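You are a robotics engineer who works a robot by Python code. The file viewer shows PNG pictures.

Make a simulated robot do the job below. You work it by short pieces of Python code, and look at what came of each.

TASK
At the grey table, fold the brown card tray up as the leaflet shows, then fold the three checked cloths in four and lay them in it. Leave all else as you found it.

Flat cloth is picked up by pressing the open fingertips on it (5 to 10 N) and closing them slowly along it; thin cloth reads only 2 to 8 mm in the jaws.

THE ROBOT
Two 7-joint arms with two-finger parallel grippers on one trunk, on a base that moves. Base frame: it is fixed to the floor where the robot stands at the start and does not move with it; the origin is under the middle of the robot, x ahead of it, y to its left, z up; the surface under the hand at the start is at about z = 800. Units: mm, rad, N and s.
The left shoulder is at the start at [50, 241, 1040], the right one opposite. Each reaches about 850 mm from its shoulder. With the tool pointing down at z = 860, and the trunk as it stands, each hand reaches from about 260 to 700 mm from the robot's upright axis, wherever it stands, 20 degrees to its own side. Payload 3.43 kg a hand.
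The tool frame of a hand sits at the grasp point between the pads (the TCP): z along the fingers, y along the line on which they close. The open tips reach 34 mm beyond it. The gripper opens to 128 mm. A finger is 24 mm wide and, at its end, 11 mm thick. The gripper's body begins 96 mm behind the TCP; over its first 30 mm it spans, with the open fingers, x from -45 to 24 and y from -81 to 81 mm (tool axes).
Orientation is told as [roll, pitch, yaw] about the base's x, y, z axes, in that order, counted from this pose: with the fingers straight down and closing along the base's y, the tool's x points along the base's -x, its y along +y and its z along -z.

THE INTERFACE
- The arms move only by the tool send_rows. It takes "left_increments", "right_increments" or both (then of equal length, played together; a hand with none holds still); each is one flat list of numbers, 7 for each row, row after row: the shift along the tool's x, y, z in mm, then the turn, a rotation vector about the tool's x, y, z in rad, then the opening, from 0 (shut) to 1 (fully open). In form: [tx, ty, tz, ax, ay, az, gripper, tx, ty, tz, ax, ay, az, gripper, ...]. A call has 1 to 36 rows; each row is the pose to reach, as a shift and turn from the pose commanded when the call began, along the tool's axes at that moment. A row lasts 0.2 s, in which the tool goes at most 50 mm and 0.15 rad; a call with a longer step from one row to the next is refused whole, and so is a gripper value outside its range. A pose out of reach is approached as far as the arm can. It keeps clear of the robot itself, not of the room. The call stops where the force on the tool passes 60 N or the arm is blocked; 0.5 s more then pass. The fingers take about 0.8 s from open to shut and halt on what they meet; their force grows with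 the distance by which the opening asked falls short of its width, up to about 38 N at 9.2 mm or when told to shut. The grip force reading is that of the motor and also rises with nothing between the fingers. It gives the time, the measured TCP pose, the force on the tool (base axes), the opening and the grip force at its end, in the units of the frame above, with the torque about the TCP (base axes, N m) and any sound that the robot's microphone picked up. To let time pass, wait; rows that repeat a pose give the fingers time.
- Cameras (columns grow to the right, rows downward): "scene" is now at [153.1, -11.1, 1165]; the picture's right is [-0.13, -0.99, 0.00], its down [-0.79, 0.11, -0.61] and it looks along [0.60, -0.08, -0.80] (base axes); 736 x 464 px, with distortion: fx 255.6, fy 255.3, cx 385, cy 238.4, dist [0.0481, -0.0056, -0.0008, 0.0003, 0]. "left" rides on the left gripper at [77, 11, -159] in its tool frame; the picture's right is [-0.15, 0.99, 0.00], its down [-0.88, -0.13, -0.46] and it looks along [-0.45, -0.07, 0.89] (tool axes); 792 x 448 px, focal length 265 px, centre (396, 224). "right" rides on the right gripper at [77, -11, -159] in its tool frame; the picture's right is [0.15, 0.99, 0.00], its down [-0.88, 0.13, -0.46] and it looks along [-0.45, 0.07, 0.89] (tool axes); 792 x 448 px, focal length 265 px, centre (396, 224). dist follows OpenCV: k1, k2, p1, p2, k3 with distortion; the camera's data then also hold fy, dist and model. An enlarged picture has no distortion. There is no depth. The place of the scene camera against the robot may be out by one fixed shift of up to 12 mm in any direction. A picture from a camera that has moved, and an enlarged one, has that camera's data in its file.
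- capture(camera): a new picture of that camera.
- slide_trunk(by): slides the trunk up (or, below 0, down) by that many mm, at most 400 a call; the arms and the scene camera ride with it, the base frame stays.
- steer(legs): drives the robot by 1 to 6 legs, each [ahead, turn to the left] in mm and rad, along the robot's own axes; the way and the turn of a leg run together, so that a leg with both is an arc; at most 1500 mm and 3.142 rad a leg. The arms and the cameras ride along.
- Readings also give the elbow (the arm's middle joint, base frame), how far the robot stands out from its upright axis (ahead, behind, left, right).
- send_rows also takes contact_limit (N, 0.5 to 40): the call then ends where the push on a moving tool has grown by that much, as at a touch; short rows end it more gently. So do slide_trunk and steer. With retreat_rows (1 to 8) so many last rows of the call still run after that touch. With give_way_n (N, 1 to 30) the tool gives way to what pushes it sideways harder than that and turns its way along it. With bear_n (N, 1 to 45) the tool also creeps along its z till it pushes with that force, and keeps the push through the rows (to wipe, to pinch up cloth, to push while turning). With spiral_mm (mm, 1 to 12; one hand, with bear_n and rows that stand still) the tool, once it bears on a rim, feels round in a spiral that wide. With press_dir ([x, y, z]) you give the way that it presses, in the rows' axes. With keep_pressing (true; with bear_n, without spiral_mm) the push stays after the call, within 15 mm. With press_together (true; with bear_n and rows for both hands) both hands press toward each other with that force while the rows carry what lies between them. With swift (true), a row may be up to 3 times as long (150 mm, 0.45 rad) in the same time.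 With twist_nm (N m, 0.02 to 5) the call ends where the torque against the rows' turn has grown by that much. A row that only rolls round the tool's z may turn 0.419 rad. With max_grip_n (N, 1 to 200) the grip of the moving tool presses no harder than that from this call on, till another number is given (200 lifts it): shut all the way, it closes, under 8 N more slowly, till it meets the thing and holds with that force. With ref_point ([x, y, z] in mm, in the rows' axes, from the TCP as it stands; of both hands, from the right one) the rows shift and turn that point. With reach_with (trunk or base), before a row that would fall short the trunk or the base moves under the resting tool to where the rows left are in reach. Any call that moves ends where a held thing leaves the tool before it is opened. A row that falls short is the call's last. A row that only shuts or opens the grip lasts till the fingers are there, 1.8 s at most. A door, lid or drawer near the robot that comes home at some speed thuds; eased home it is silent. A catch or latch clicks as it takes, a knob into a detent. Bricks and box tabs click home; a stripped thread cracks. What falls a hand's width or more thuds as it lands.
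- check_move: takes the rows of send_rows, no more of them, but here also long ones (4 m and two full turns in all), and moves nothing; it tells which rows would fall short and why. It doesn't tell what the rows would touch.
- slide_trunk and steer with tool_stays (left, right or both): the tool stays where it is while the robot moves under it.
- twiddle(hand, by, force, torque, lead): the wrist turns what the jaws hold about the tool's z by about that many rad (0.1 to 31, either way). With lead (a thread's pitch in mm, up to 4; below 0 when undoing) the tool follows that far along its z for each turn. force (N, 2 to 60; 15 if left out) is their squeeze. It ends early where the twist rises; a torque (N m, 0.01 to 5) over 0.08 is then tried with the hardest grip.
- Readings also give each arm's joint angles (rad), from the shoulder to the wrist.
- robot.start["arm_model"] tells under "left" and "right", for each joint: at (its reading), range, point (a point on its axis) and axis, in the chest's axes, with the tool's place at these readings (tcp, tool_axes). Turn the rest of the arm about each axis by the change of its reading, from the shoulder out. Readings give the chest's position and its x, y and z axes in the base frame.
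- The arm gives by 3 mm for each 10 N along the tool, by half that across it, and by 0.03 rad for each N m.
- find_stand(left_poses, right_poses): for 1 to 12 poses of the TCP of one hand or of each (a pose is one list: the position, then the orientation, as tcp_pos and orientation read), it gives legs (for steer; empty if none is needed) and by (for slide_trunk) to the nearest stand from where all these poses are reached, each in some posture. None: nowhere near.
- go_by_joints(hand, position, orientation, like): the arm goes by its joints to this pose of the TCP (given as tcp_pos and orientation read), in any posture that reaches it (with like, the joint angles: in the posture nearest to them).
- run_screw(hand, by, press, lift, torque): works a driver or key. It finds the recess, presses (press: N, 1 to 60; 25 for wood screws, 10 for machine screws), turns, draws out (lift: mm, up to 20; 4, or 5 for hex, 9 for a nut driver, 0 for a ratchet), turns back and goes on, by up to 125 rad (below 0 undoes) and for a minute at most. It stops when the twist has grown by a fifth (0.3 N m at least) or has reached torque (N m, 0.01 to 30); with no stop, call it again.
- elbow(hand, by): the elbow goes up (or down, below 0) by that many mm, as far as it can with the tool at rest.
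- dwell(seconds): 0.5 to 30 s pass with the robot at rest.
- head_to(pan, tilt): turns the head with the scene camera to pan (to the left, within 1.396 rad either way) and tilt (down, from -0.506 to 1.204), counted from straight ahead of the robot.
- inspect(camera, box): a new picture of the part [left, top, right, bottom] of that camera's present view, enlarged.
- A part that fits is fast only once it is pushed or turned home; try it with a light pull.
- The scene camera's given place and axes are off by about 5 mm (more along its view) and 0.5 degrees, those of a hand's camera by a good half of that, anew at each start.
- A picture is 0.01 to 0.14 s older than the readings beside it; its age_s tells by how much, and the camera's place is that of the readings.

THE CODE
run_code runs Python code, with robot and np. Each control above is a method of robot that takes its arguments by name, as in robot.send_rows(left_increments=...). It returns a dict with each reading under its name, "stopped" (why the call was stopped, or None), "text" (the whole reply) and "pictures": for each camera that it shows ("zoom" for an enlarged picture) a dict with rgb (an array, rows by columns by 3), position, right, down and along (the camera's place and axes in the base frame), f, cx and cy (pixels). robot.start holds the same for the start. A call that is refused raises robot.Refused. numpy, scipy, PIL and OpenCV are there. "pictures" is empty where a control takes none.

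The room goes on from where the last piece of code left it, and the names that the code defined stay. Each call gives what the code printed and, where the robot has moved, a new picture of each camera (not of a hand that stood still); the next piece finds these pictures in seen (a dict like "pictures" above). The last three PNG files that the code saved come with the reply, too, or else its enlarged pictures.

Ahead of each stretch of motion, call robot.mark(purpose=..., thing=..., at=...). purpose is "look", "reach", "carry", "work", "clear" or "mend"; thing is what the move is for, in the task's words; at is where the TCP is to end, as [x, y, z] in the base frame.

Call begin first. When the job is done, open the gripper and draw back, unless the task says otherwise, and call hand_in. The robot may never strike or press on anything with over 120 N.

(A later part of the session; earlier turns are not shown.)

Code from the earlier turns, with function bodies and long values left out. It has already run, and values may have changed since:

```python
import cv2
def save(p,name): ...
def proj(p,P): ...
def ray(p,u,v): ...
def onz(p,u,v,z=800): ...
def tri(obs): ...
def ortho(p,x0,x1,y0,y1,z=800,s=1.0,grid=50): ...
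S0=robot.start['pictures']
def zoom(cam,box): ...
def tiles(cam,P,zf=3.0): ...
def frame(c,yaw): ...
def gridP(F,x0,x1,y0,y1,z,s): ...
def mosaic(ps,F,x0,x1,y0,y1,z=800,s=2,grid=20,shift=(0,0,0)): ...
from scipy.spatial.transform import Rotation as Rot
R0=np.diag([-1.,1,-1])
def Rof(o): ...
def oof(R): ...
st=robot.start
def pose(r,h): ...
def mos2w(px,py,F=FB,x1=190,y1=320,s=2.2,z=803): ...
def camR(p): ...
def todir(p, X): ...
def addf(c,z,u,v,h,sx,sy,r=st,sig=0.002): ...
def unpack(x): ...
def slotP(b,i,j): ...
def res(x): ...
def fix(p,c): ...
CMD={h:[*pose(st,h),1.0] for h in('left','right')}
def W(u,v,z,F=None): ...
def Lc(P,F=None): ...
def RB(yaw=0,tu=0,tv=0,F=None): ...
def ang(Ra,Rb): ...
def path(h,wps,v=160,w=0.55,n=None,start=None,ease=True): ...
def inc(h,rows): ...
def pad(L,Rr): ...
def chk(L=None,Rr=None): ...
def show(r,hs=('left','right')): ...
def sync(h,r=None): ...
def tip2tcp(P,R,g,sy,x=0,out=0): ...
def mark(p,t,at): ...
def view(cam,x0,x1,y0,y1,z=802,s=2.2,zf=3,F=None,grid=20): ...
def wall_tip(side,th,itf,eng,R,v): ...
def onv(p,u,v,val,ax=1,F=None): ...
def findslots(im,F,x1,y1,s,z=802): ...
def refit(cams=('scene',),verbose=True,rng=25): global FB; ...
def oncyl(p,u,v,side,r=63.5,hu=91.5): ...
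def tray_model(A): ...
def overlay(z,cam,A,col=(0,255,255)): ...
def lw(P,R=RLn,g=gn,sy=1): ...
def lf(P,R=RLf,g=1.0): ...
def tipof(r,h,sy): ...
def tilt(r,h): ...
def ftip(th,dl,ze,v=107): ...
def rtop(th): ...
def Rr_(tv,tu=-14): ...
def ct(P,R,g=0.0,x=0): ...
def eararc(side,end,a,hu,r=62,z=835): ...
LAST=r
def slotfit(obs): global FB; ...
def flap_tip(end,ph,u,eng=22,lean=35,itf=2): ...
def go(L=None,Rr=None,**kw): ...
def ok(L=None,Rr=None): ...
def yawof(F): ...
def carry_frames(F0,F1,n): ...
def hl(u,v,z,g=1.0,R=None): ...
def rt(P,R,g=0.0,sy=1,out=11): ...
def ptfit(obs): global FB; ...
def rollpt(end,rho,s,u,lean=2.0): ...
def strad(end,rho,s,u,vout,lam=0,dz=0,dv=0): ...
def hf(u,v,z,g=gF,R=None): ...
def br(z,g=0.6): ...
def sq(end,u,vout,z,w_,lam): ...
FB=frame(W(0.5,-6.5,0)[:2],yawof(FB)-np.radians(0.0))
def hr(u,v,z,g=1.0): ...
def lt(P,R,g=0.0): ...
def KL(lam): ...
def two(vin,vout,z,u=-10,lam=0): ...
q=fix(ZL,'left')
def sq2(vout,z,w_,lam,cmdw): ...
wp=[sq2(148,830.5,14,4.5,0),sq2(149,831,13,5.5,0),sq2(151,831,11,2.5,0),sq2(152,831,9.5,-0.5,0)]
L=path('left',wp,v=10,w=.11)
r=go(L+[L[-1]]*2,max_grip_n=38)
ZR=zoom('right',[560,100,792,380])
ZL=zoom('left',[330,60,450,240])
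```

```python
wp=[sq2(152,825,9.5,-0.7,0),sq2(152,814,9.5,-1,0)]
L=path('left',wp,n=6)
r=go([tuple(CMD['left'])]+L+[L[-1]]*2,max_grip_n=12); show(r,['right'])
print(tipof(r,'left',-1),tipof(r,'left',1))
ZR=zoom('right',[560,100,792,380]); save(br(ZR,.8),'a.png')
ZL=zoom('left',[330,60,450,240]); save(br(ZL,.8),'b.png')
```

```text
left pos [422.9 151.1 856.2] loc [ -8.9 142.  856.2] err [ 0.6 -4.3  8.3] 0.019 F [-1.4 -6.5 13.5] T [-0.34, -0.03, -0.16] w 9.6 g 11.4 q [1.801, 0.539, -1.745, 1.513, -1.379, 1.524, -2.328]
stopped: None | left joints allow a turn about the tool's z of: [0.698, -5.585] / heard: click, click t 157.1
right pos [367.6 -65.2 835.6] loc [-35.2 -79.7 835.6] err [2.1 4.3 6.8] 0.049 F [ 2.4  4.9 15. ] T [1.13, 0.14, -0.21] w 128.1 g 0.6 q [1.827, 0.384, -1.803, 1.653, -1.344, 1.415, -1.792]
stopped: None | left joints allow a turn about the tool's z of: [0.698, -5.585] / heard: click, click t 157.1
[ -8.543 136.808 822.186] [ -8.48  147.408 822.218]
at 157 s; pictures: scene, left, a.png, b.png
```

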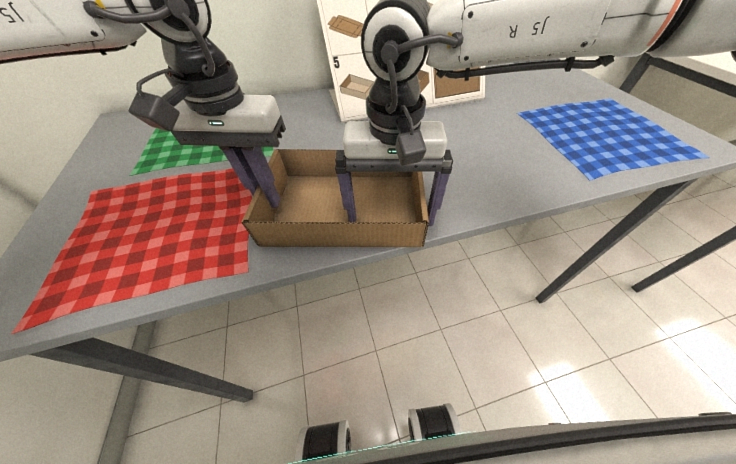

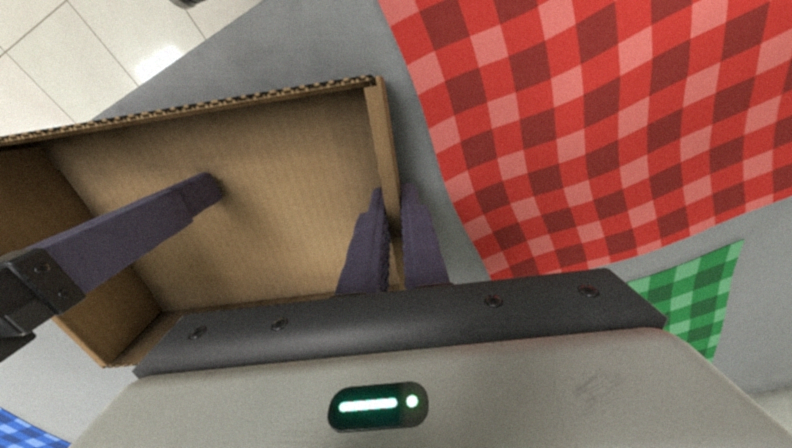

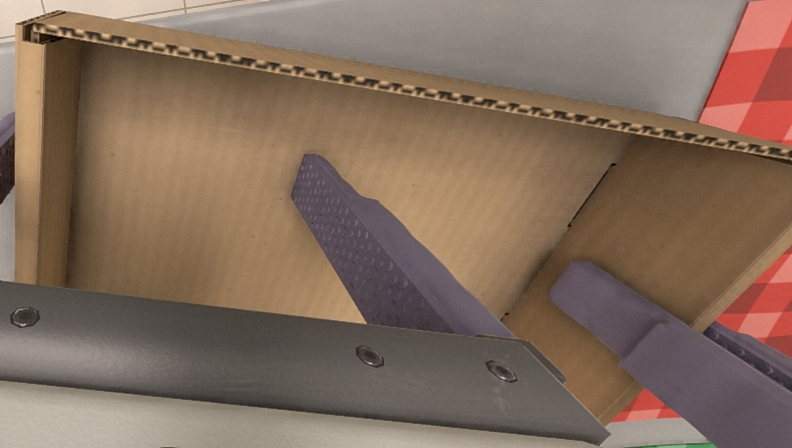

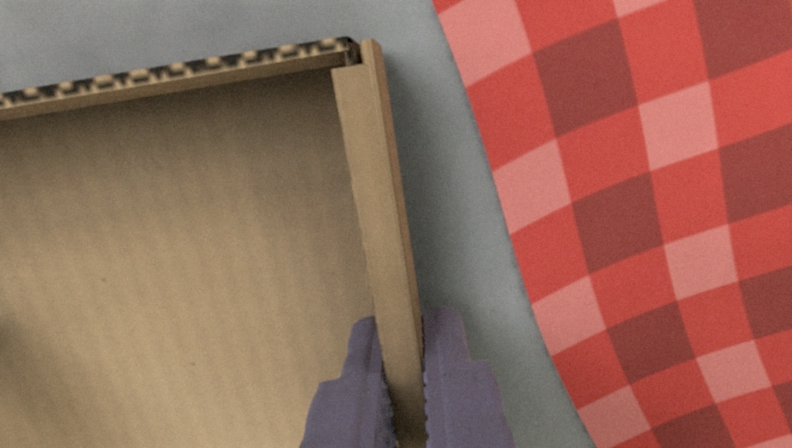

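```python
FW=frame([0,0],0)
save(view('scene',150,1050,-950,700,800,0.9,F=FW,grid=50),'a.png')
save(mosaic([fix(S0['scene'],'scene')],FW,150,1050,-950,700,800,0.9,50),'b.png')
print(LAST['robot x, y, heading'],LAST['head pan, tilt'])
```

```text
[-89.0, -0.5, -0.001] [-0.133, 0.92]
at 157 s; pictures: a.png, b.png
```

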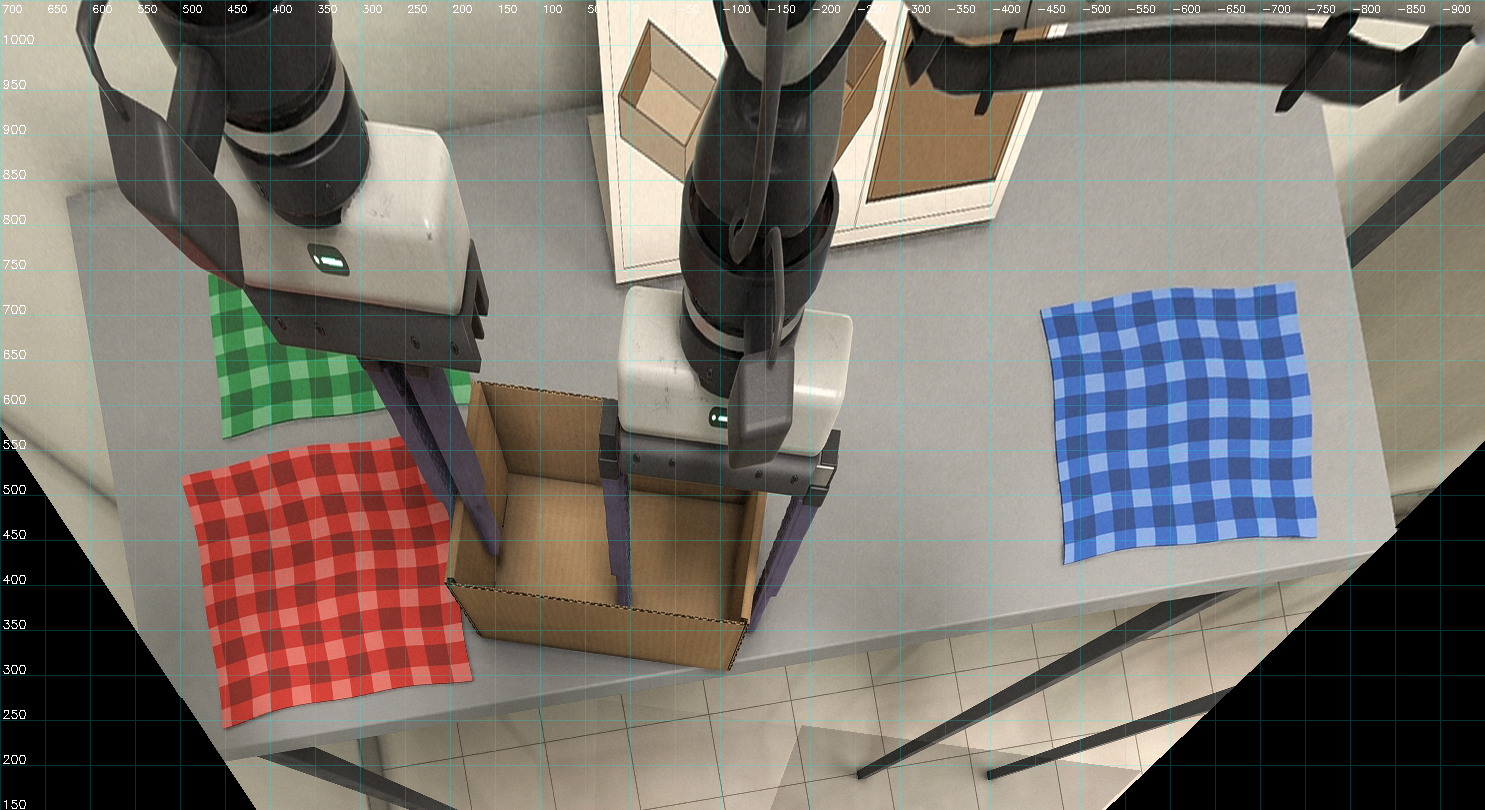

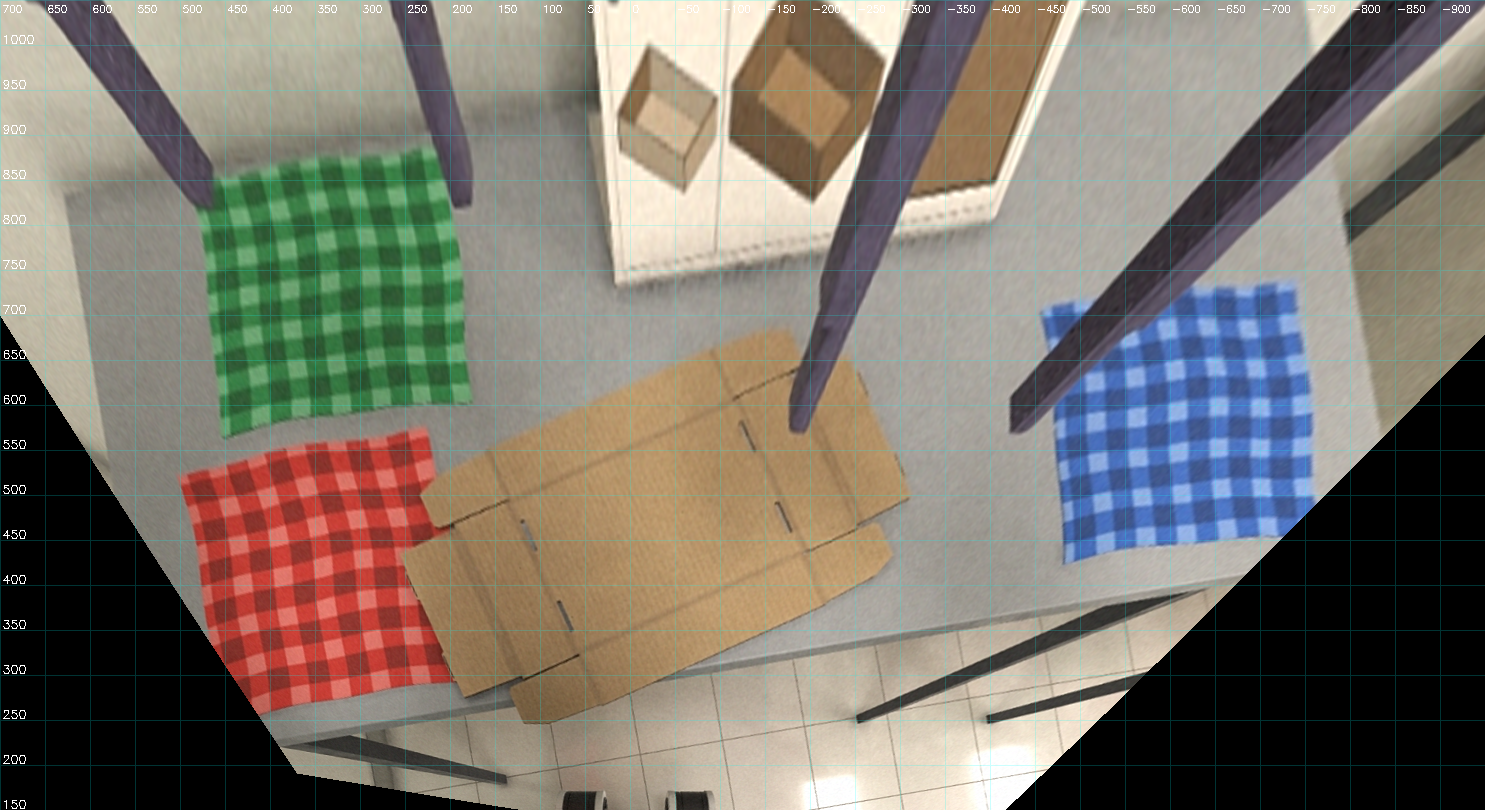

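```python
def handcam(h,p,R):
    p0,R0_=pose(st,h); c=S0[h]; q={k:c[k] for k in('f','cx','cy')}
    q['position']=np.asarray(p)+R@R0_.T@(c['position']-p0)
    for k in('right','down','along'): q[k]=R@R0_.T@c[k]
    return fix(q,h)
c1=handcam('left',[381.1,64.7,891.5],RB(90,0,-8,frame([0,0],.424)))
c2=handcam('left',[482.5,91.8,875.7],RB(92,0,3.6,frame([0,0],np.radians(22.72))))
print(tri([(c1,664,287),(c2,724,273)]))
for c,pts in((c1,[(612,262),(650,200),(700,150),(790,82)]),(c2,[(643,275),(680,200),(760,110)])):
    for u,v in pts: print([onz(c,u,v,z).round() for z in(800,700,600)])
print(robot.find_stand(left_poses=[[385,455,836,0,0,np.radians(100)]],right_poses=[[430,221,836,0,0,np.radians(-80)]])['text'])
```

```text
(array([134.305,  80.281, 836.166]), array([2.5, 2.5]))
[array([158.,  85., 800.]), array([ 67., 127., 700.]), array([-24., 169., 600.])]
[array([170.,  17., 800.]), array([ 84.,  32., 700.]), array([ -2.,  46., 600.])]
[array([165., -30., 800.]), array([ 77., -35., 700.]), array([-11., -40., 600.])]
[array([146., -86., 800.]), array([  51., -113.,  700.]), array([ -45., -140.,  600.])]
[array([163., 121., 800.]), array([ 13., 164., 700.]), array([-136.,  207.,  600.])]
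[array([191.,  31., 800.]), array([ 54.,  35., 700.]), array([-83.,  38., 600.])]
[array([184., -60., 800.]), array([ 44., -94., 700.]), array([ -96., -129.,  600.])]
legs: [[0.0, 0.785], [212.1, 0.0], [0.0, -0.785]]
by: 0.0
at 157 s; pictures: scene
```

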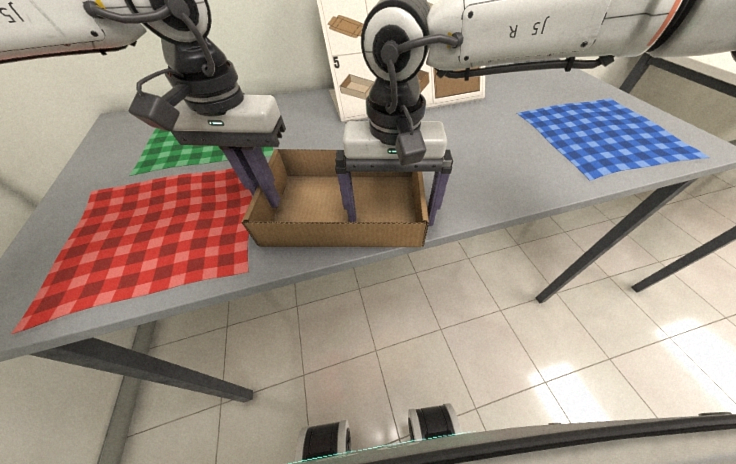

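```python
def RW(yaw,lean=0,pitch=0):
    """tool down with world yaw (deg); lean about the closing axis (+: fingers point to the tool's +x), pitch about the tool's x"""
    return Rot.from_euler('z',yaw,degrees=True).as_matrix()@R0@Rot.from_euler('yx',[lean,pitch],degrees=True).as_matrix()
FB=frame(W(0,5.5,0)[:2],yawof(FB))
pR=pose(LAST,'right')[0]
Rr=path('right',[(pR+[0,2,12],CMD['right'][1],1),(pR+[0,0,95],RW(-15),1),(np.array([372,-205,945]),RW(-85),.4)],v=150,w=.6)
pl,Rl=pose(LAST,'left'); pl=Lc(pl)+[0,0,-.3]; Rl=FB[1].T@Rl
FT=frame([452,-110],np.radians(10))
L0=path('left',[(W(*pl),FB[1]@Rl,0)],n=2)
L=L0+[L0[-1]]*2+path('left',[(W(*pl,F),F[1]@Rl,0) for F in carry_frames(FB,FT,3)],v=95,start=L0[-1])
mark('carry','brown card tray',L[-1][0])
if ok(L,Rr):
    r=go(L,Rr)
    FB=FT
    p,R,g=CMD['left']
    gP=44/128
    Lb=[(p,R,30/128)]*2+path('left',[(p+[0,0,75],R,gP),(np.array([445,150,945]),RW(67),gP)],v=150,w=.6,start=(p,R,30/128))
    Rb=[tuple(CMD['right'])]*5+path('right',[(np.array([362,-100,945]),RW(-113),gP)],n=len(Lb)-5)
    mark('clear','brown card tray',Lb[-1][0])
    if ok(Lb,Rb):
        r=go(Lb,Rb,max_grip_n=200)
        z=zoom('scene',[260,110,500,260]); save(overlay(z,'scene',dict(n=90,f=90,fL=90,nL=90,L=(90,90,90),fR=90,nR=90,R=(90,90,90))),'a.png')
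```

```text
left pos [420.   22.7 856.7] loc [  5.1   8.8 856.7] err [ 0.5 -0.2  0.8] 0.008 F [-1.8  1.3 -2.1] T [-0.32, -0.16, -0.26] w 9.3 g 10.3 q [1.806, 0.188, -1.751, 1.316, -1.326, 1.497, -1.88]
right pos [ 373.1 -205.5  943.4] loc [ -11.3 -223.5  943.4] err [ 1.1 -0.5 -1.6] 0.006 F [0.3 0.3 0.1] T [-0.22, 0.16, -0.05] w 50.7 g 0.0 q [2.147, 0.71, -1.913, 1.682, -1.138, 1.581, -0.754]
stopped: None | left joints allow a turn about the tool's z of: [1.047, -5.236] / right joints allow a turn about the tool's z of: [4.014, -2.269] t 161.0
left pos [445.8 149.4 945.8] loc [ 38.9 256.5 945.8] err [ 0.8 -0.6  0.8] 0.007 F [-1.7  0.8 -2.2] T [-0.15, -0.36, -0.19] w 44.4 g 0.0 q [1.988, 0.443, -1.791, 1.292, -1.201, 1.635, -1.155]
right pos [362.4 -99.7 943.9] loc [-86.5  25.7 943.9] err [ 0.4  0.3 -1.1] 0.007 F [0.9 0.4 0.6] T [-0.24, 0.22, 0.03] w 44.7 g 0.1 q [2.162, 0.435, -1.916, 1.627, -1.037, 1.487, -0.098]
stopped: None | left joints allow a turn about the tool's z of: [1.745, -4.363] / right joints allow a turn about the tool's z of: [3.491, -2.967] t 165.2
at 165 s; pictures: scene, right, left, a.png
```

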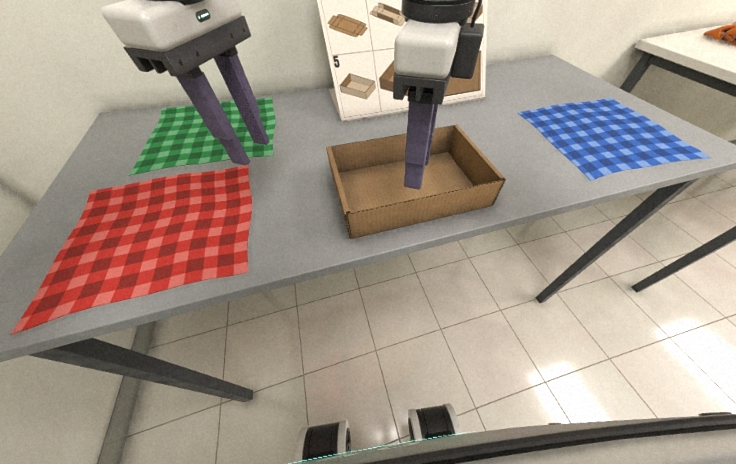

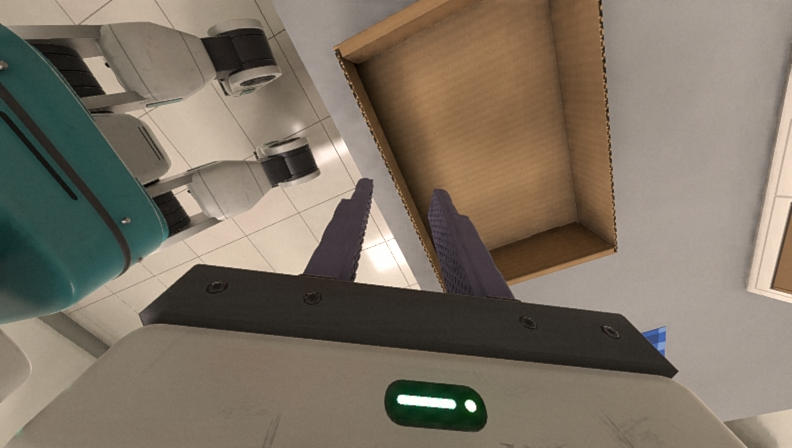

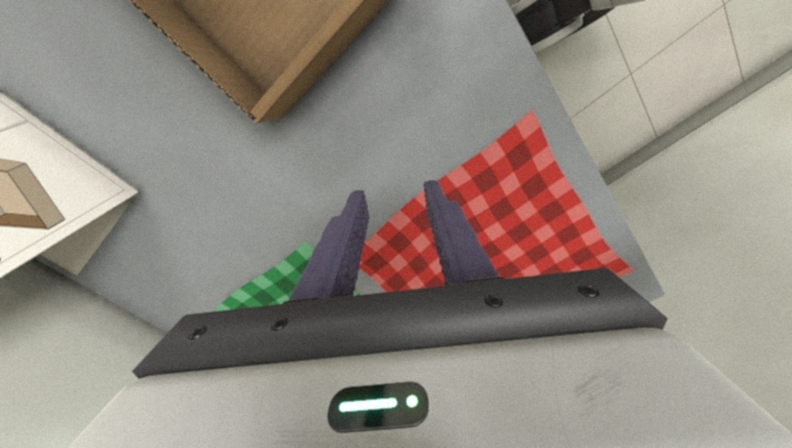

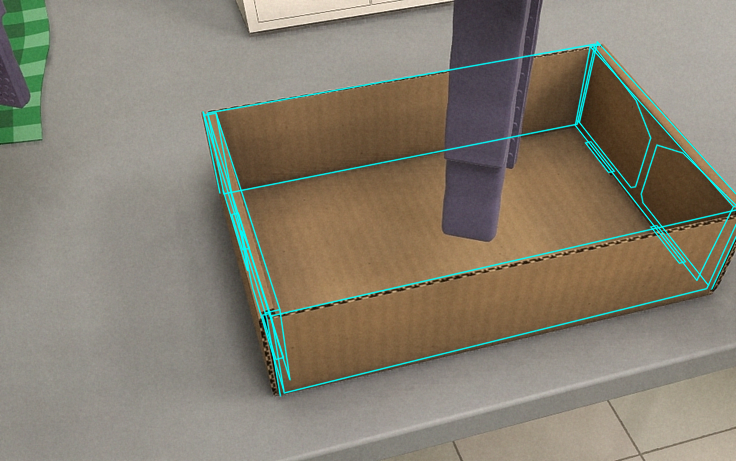

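```python
FTRAY=frame([451,-110],np.radians(9.3))
def cmask(im,col):
    h=cv2.cvtColor(im,cv2.COLOR_RGB2HSV).astype(int); H,S,V=h[...,0],h[...,1],h[...,2]
    m={'red':((H<7)|(H>172))&(S>85),'green':(H>50)&(H<85)&(S>55),'blue':(H>100)&(H<118)&(S>60)&(V>70)}[col]
    m=cv2.morphologyEx(m.astype(np.uint8),cv2.MORPH_CLOSE,np.ones((5,5),np.uint8))
    n,lab,stt,_=cv2.connectedComponentsWithStats(m)
    return (lab==1+np.argmax(stt[1:,4])).astype(np.uint8) if n>1 else m
def cloth(col,c,yaw=10,half=200,cam='scene',z=801,s=2,name=None):
    F=frame(c,np.radians(yaw)); im=view(cam,-half,half,-half,half,z,s,F=F,grid=0); m=cmask(im,col)
    ys,xs=np.nonzero(m); P=np.stack([half-(ys+.5)/s,half-(xs+.5)/s],1)
    cs={k:P[np.argmax(P@np.array(d))] for k,d in dict(nl=(-1,1),nr=(-1,-1),fr=(1,-1),fl=(1,1)).items()}
    cs={k:W(*v,z,F) for k,v in cs.items()}; cs['c']=W(*P.mean(0),z,F); cs['area']=len(P)/s/s
    if name: save(view(cam,-half,half,-half,half,z,s,F=F,grid=20),name)
    print(col,{k:(np.round(v[:2]) if k!='area' else round(v)) for k,v in cs.items()}); return cs
RED=cloth('red',[407,338],name='a.png'); BLUE=cloth('blue',[580,-610],yaw=5,name='b.png')
mark('reach','red cloth',[385,455,945])
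r=robot.steer(legs=[[115,0.58]]); LAST=r; sync('left');sync('right'); show(r); print(r['robot x, y, heading'])
```

```text
red {'nl': array([240., 451.]), 'nr': array([293., 174.]), 'fr': array([571., 223.]), 'fl': array([519., 498.]), 'c': array([411., 334.]), 'area': 78497}
blue {'nl': array([ 422., -481.]), 'nr': array([ 452., -760.]), 'fr': array([ 734., -735.]), 'fl': array([ 703., -455.]), 'c': array([ 583., -611.]), 'area': 79130}
left pos [385.8 448.6 945.6] loc [ 31.8 561.6 945.6] err [0. 0. 0.] 0.000 F [ 0.2  0.4 -1.9] T [-0.12, -0.02, -0.14] w 44.4 g 0.0 q [1.986, 0.442, -1.791, 1.293, -1.201, 1.635, -1.154]
right pos [452.4 194.8 943.9] loc [ 53.3 300.1 943.9] err [0. 0. 0.] 0.000 F [-0.  -0.1  1.2] T [-0.13, -0.03, 0.07] w 44.7 g 0.0 q [2.162, 0.436, -1.915, 1.627, -1.038, 1.487, -0.098]
stopped: None |  t 167.6
[20.2, 31.5, 0.575]
at 168 s; pictures: scene, right, left, a.png, b.png
```

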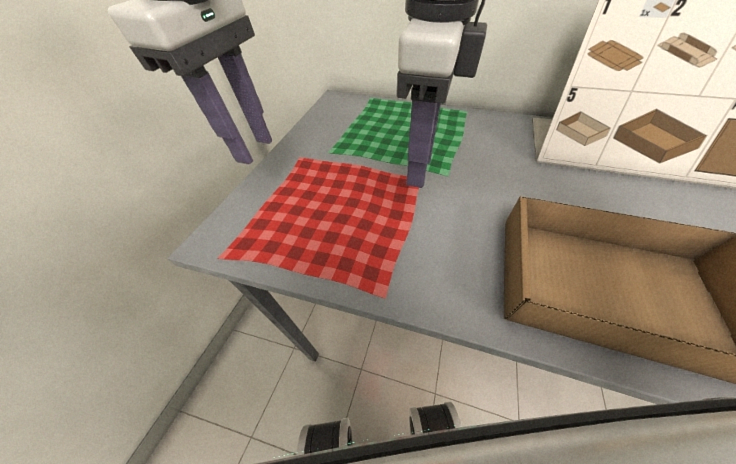

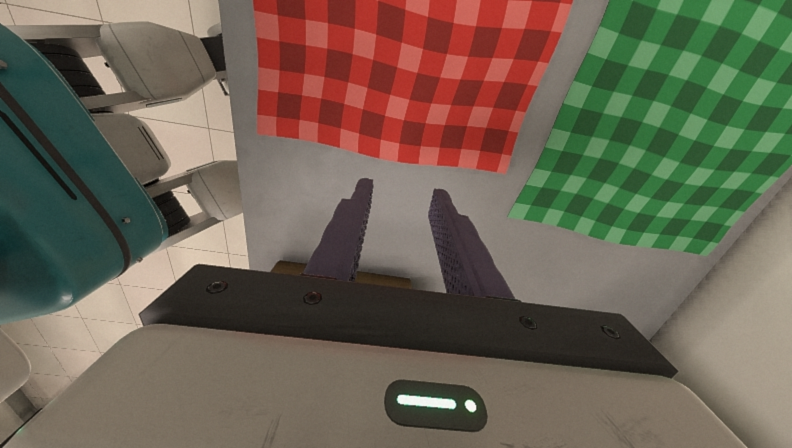

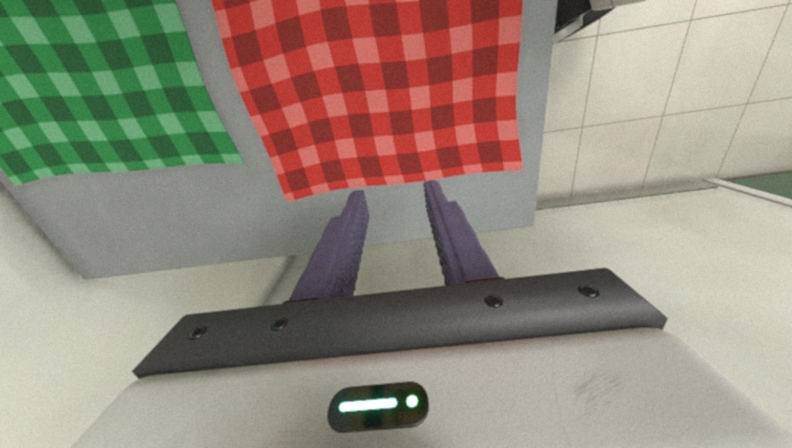

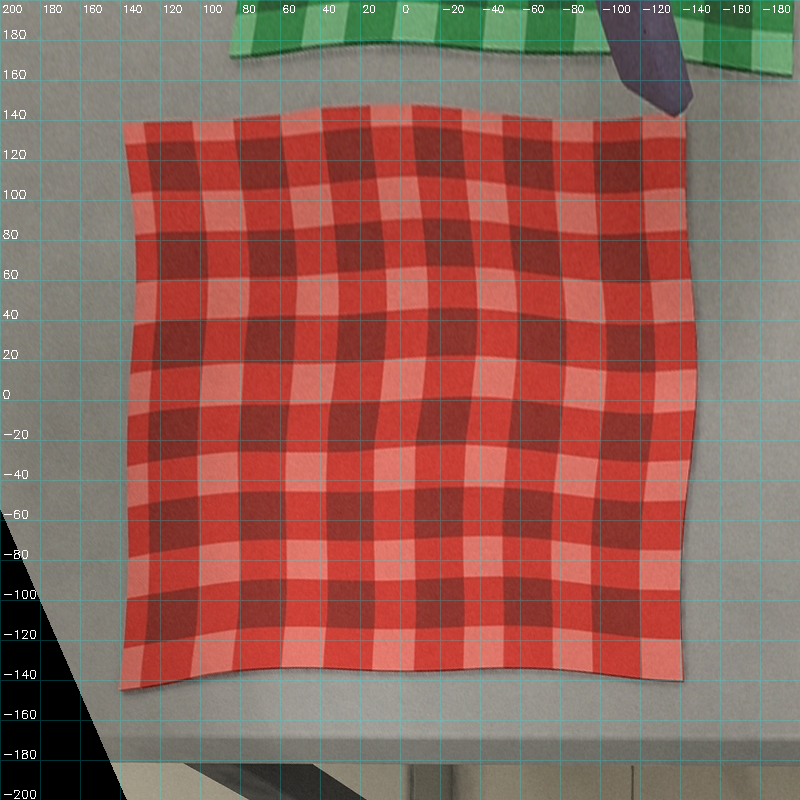

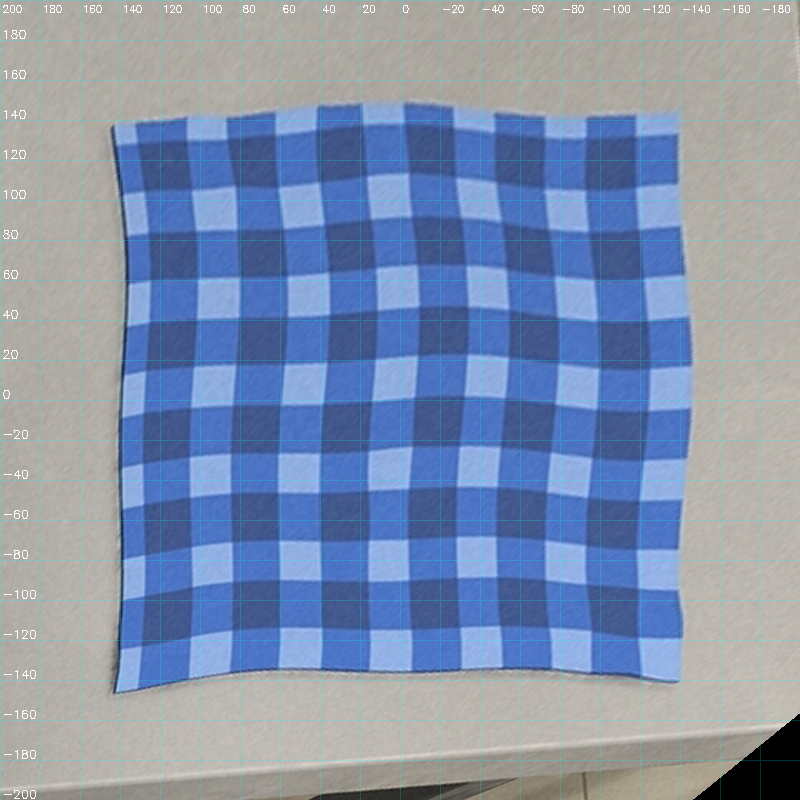

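```python
sc=fix(robot.capture(camera='scene')['pictures']['scene'],'scene')
print('skirting',onz(sc,165,440,0),onz(sc,235,345,0),onz(sc,283,290,0)); print('elbow',LAST['left_elbow'],LAST['stands out'])
RED=cloth('red',[407,338],name='a.png'); GREEN=cloth('green',[725,333],yaw=7.5,name='b.png')
F=frame([407,338],np.radians(10))
save(np.hstack([view('left',-180,180,0,200,801,2,F=F),view('right',-180,180,-200,0,801,2,F=F)]),'c.png')
```

```text
skirting [-170.156  791.143    0.   ] [157.193 813.295   0.   ] [444.046 797.54    0.   ]
elbow [90.0, 503.0, 1153.0] [600.0, 280.0, 420.0, 420.0]
red {'nl': array([243., 449.]), 'nr': array([297., 172.]), 'fr': array([546., 216.]), 'fl': array([523., 496.]), 'c': array([413., 334.]), 'area': 77606}
green {'nl': array([565., 449.]), 'nr': array([600., 264.]), 'fr': array([871., 363.]), 'fl': array([846., 484.]), 'c': array([712., 386.]), 'area': 42906}
at 168 s; pictures: a.png, b.png, c.png
```

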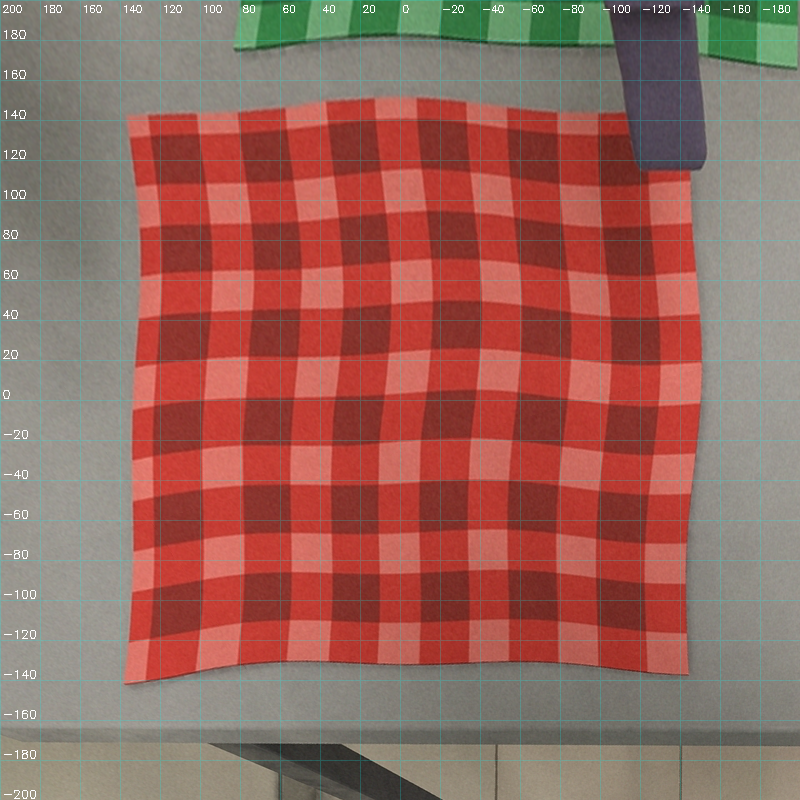

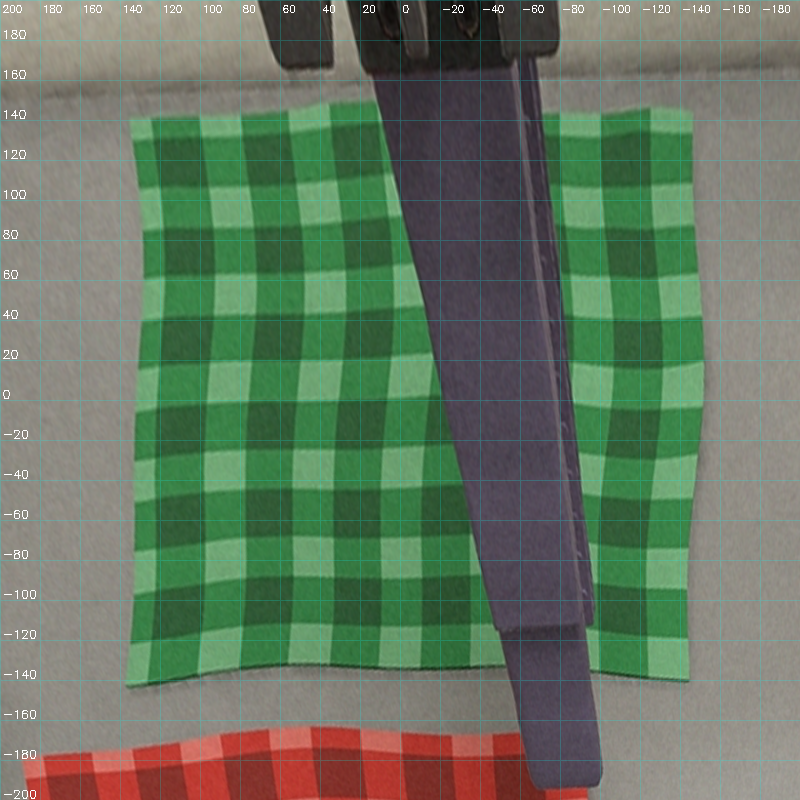

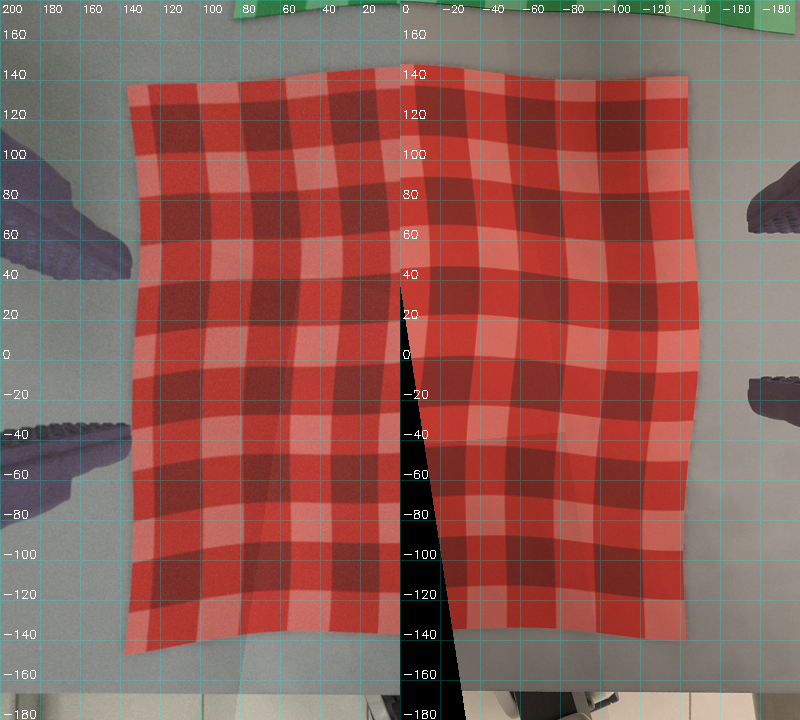

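```python
FC=frame([407,338],np.radians(10)); FB=FC
gP=60/128
PL=np.array([-1,110.]); PR=np.array([2,-125.])
def hand2(uvL,uvR,z,g,tv=0,ln=0):
    return ct(W(*uvL,z),RB(90,-ln,tv),g),ct(W(*uvR,z),RB(-90,ln,tv),g)
def two_paths(keys,**kw):
    A=[k[0] for k in keys];B=[k[1] for k in keys]
    n=max(len(path('left',A,**kw)),len(path('right',B,**kw))); kw['n']=n
    return path('left',A,**kw),path('right',B,**kw)
L,Rr=two_paths([hand2(PL,PR,850,gP),hand2(PL,PR,804,gP)],v=120)
mark('reach','red cloth: middle line',L[-1][0])
if ok(L,Rr):
    r=go(L,Rr)
    def pinch(hs,g0,N=8,n=10):
        rows={h:[(CMD[h][0],CMD[h][1],g) for g in [g0]*3+list(np.linspace(g0,0,n+1)[1:])+[0,0]] for h in hs}
        return go(rows.get('left'),rows.get('right'),bear_n=N)
    mark('work','red cloth: pinch up the middle line',L[-1][0])
    r=pinch(('left','right'),gP)
    save(zoom('scene',[200,130,440,300]),'a.png')
```

```text
left pos [386.8 446.1 837.7] loc [ -1.1 110.  837.7] err [-0.1 -0.1 -0.3] 0.006 F [ 1.5  1.2 -1.2] T [-0.4, 0.24, -0.09] w 60.3 g 0.0 q [1.817, 0.471, -1.85, 1.4, -1.325, 1.443, -1.094]
right pos [430.4 215.7 837.3] loc [   1.8 -124.5  837.3] err [-0.3  0.5 -0.7] 0.007 F [-0.2  0.7  1.7] T [-0.24, -0.04, 0.17] w 59.7 g 0.1 q [2.005, 0.356, -2.011, 1.716, -1.192, 1.26, 0.037]
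stopped: None | left joints allow a turn about the tool's z of: [1.92, -4.363] / right joints allow a turn about the tool's z of: [3.316, -2.967] t 169.4
left pos [387.5 445.7 835.5] loc [ -0.5 109.4 835.5] err [0. 0. 0.] 0.000 F [-1.2 -0.1  6.1] T [-0.02, -0.17, -0.22] w 3.3 g 38.0 q [1.81, 0.469, -1.847, 1.398, -1.333, 1.44, -1.087]
right pos [430.4 216.  835.1] loc [   1.9 -124.2  835.1] err [0. 0. 0.] 0.000 F [ 0.2 -1.2 10.1] T [-0.02, -0.01, 0.09] w 2.7 g 32.5 q [1.997, 0.361, -2.009, 1.714, -1.199, 1.253, 0.038]
stopped: None | left joints allow a turn about the tool's z of: [1.92, -4.363] / right joints allow a turn about the tool's z of: [3.316, -2.967] t 180.3
at 180 s; pictures: scene, right, left, a.png
```

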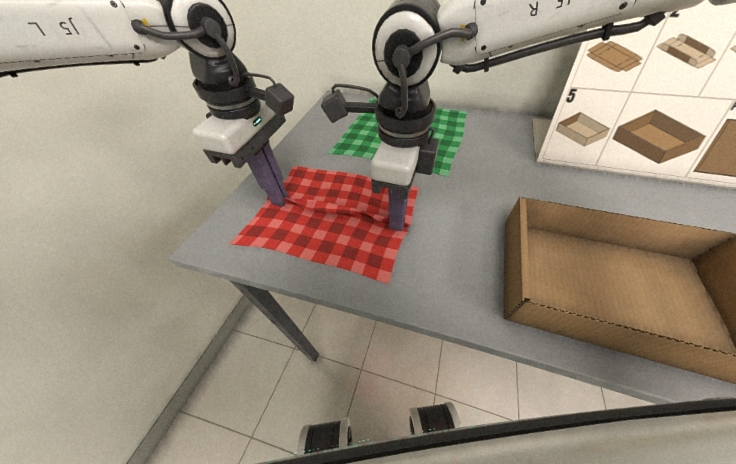

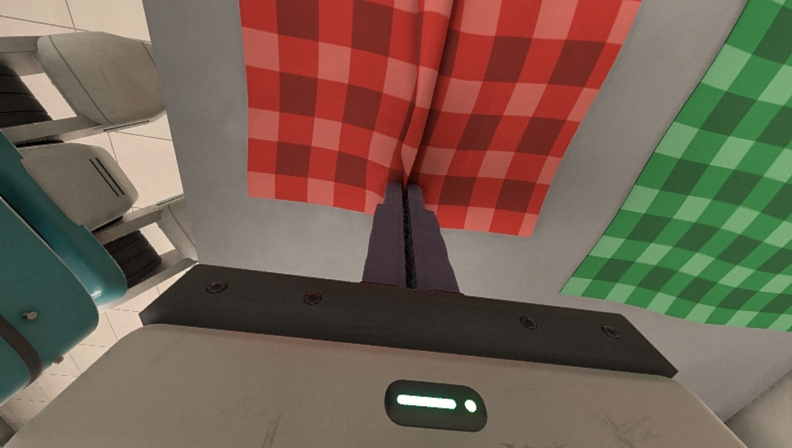

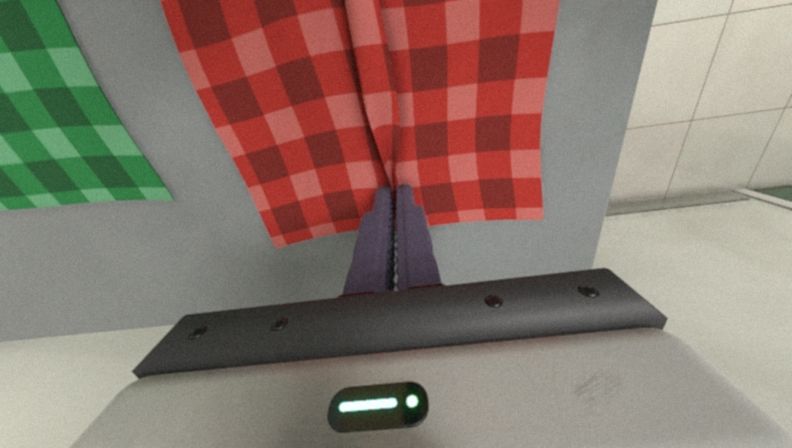

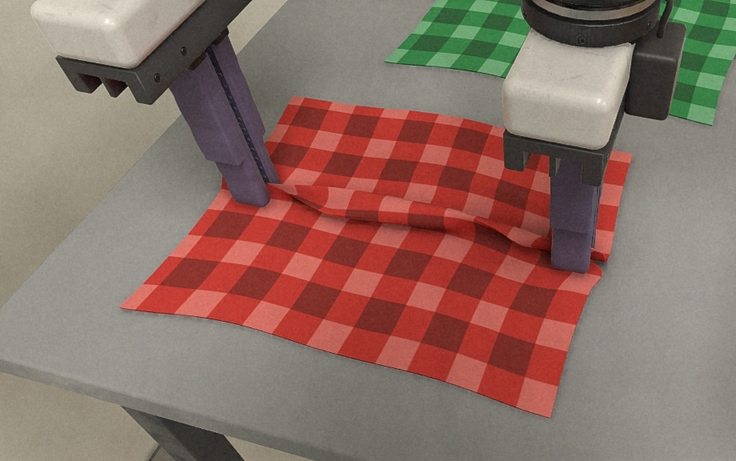

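```python
for h in('left','right'): CMD[h][0]=CMD[h][0]-[0,0,3.5]
def both(u,z,g=0,tv=0): return hand2(PL+[u,0],PR+[u,0],z,g,tv)
L,Rr=two_paths([both(5,850),both(45,905,0,-6),both(100,928,0,-12)],v=95)
mark('work','red cloth: fold in half',L[-1][0])
if ok(L,Rr):
    r=go(L+[L[-1]],Rr)
    save(zoom('scene',[200,60,460,260]),'a.png')
```

```text
left pos [478.8 462.9 958.6] loc [ 92.4 110.5 958.6] err [ 0.4  0.6 -2.7] 0.013 F [-1.2 -0.7 -3.6] T [-0.21, -0.13, -0.3] w 3.3 g 38.8 q [1.92, 0.265, -1.723, 0.967, -1.319, 1.525, -1.286]
right pos [522.4 231.5 961.3] loc [  95.2 -124.9  961.3] err [0.2 0.1 0. ] 0.009 F [0.  1.2 0. ] T [-0.19, -0.04, -0.05] w 2.7 g 31.8 q [2.168, 0.335, -1.957, 1.435, -1.196, 1.471, -0.182]
stopped: None | left joints allow a turn about the tool's z of: [1.745, -4.363] / right joints allow a turn about the tool's z of: [3.491, -2.793] t 183.0
at 183 s; pictures: scene, right, left, a.png
```

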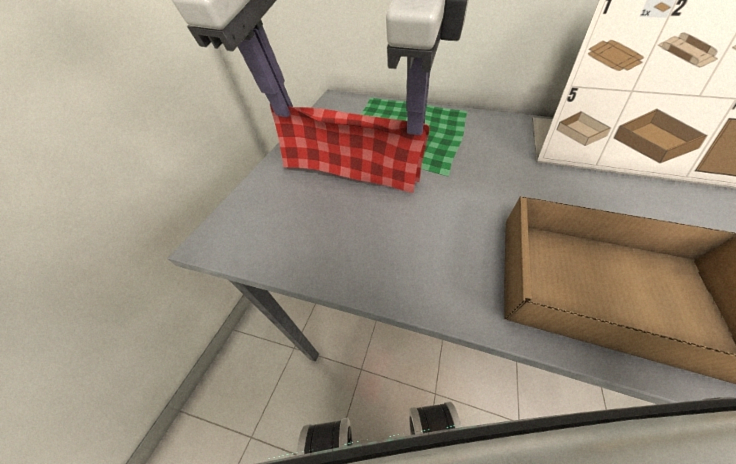

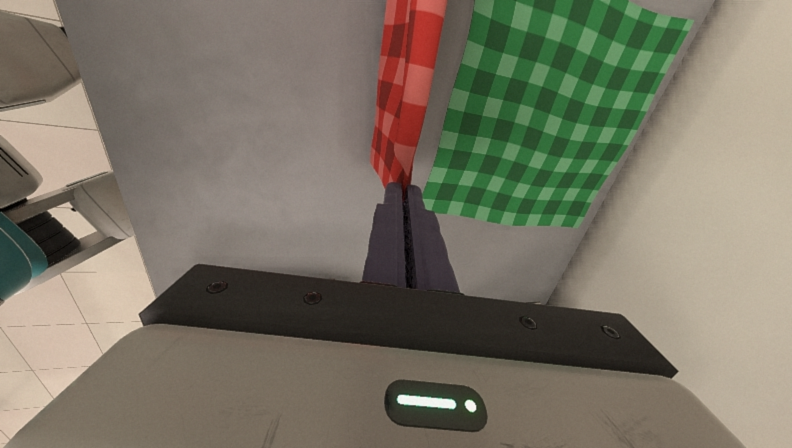

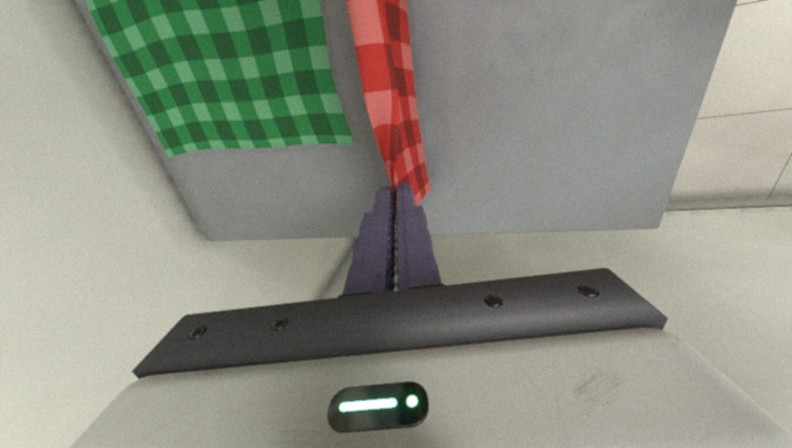

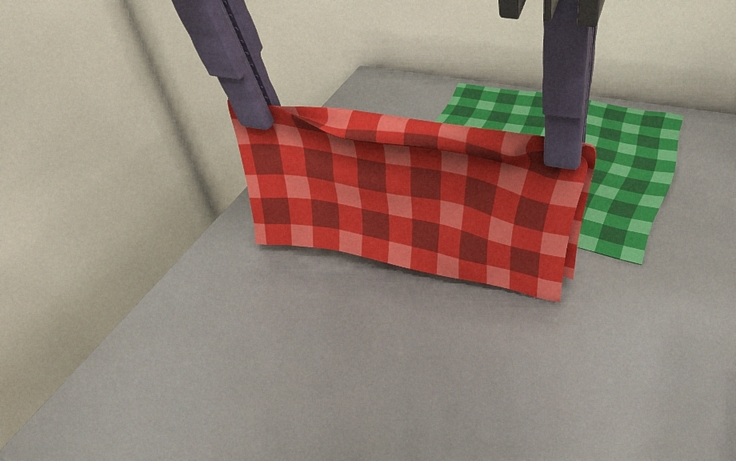

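```python
sync('left');sync('right')
L,Rr=two_paths([both(72,905,0,-16),both(32,868,0,-23),both(-8,834,0,-30),both(-40,815,0,-35)],v=85)
if ok(L,Rr):
    r=go(L+[L[-1]],Rr)
    save(zoom('scene',[200,110,460,300]),'a.png')
```

```text
left pos [328.6 434.9 842.6] loc [-60.4 109.  842.6] err [ 0.3 -0.9 -0.3] 0.009 F [ 1.  -1.6 -0.7] T [0.07, 0.03, 0.0] w 3.3 g 37.6 q [1.862, 0.997, -1.918, 2.234, -2.019, 0.998, -0.572]
right pos [372.7 204.9 841.7] loc [ -56.9 -125.1  841.7] err [ 0.6 -0.  -1.2] 0.003 F [1.1 1.2 2.3] T [-0.38, 0.51, 0.04] w 2.7 g 31.8 q [2.231, 0.012, -2.072, 2.149, -1.653, 1.297, 0.885]
stopped: None | left joints allow a turn about the tool's z of: [2.618, -3.665] / right joints allow a turn about the tool's z of: [2.094, -3.84] t 187.6
at 188 s; pictures: scene, right, left, a.png
```

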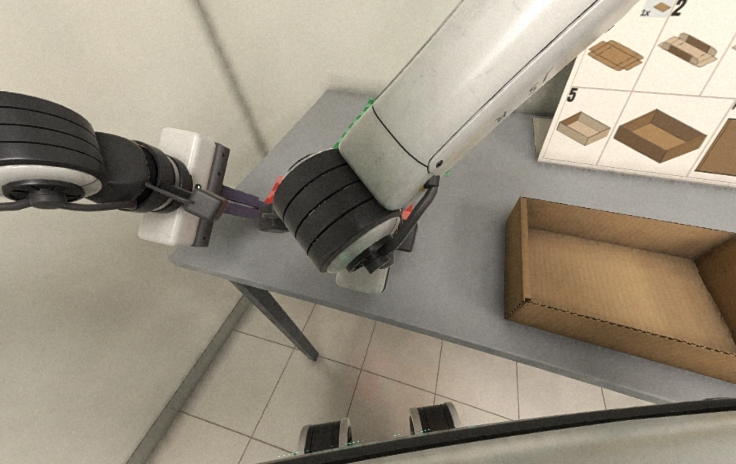

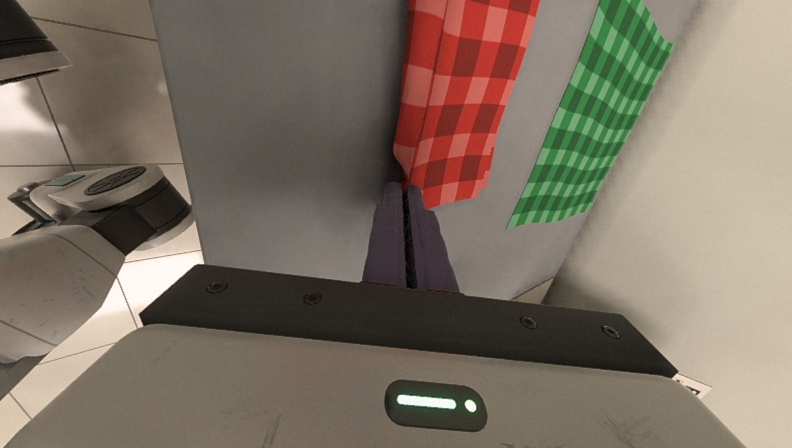

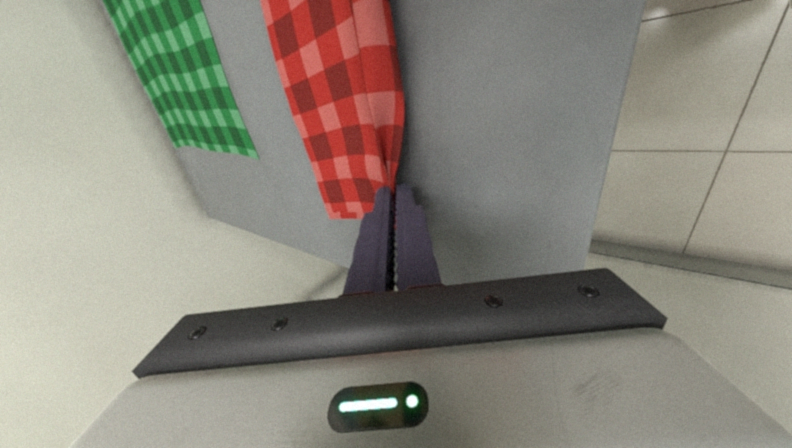

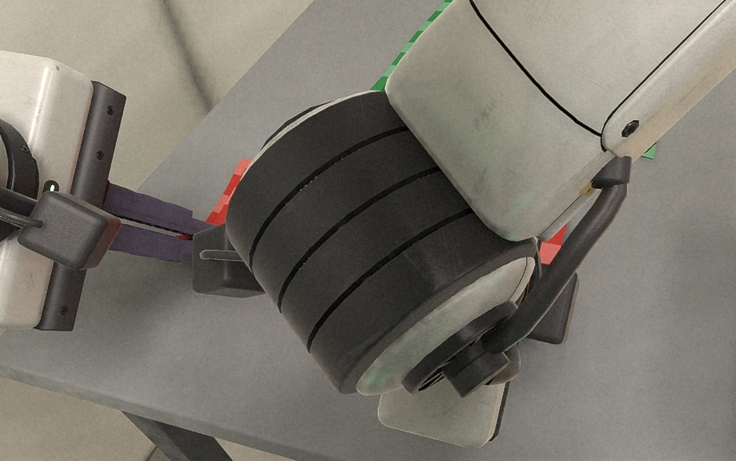

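```python
for c in ['scene','left','right']:
    p=robot.capture(camera=c)['pictures'][c]; save(p,f'{c}.png')
show(LAST)
```

```text
left pos [328.6 434.9 842.6] loc [-60.4 109.  842.6] err [ 0.3 -0.9 -0.3] 0.009 F [ 1.  -1.6 -0.7] T [0.07, 0.03, 0.0] w 3.3 g 37.6 q [1.862, 0.997, -1.918, 2.234, -2.019, 0.998, -0.572]
right pos [372.7 204.9 841.7] loc [ -56.9 -125.1  841.7] err [ 0.6 -0.  -1.2] 0.003 F [1.1 1.2 2.3] T [-0.38, 0.51, 0.04] w 2.7 g 31.8 q [2.231, 0.012, -2.072, 2.149, -1.653, 1.297, 0.885]
stopped: None | left joints allow a turn about the tool's z of: [2.618, -3.665] / right joints allow a turn about the tool's z of: [2.094, -3.84] t 187.6
at 188 s; pictures: scene.png, left.png, right.png
```

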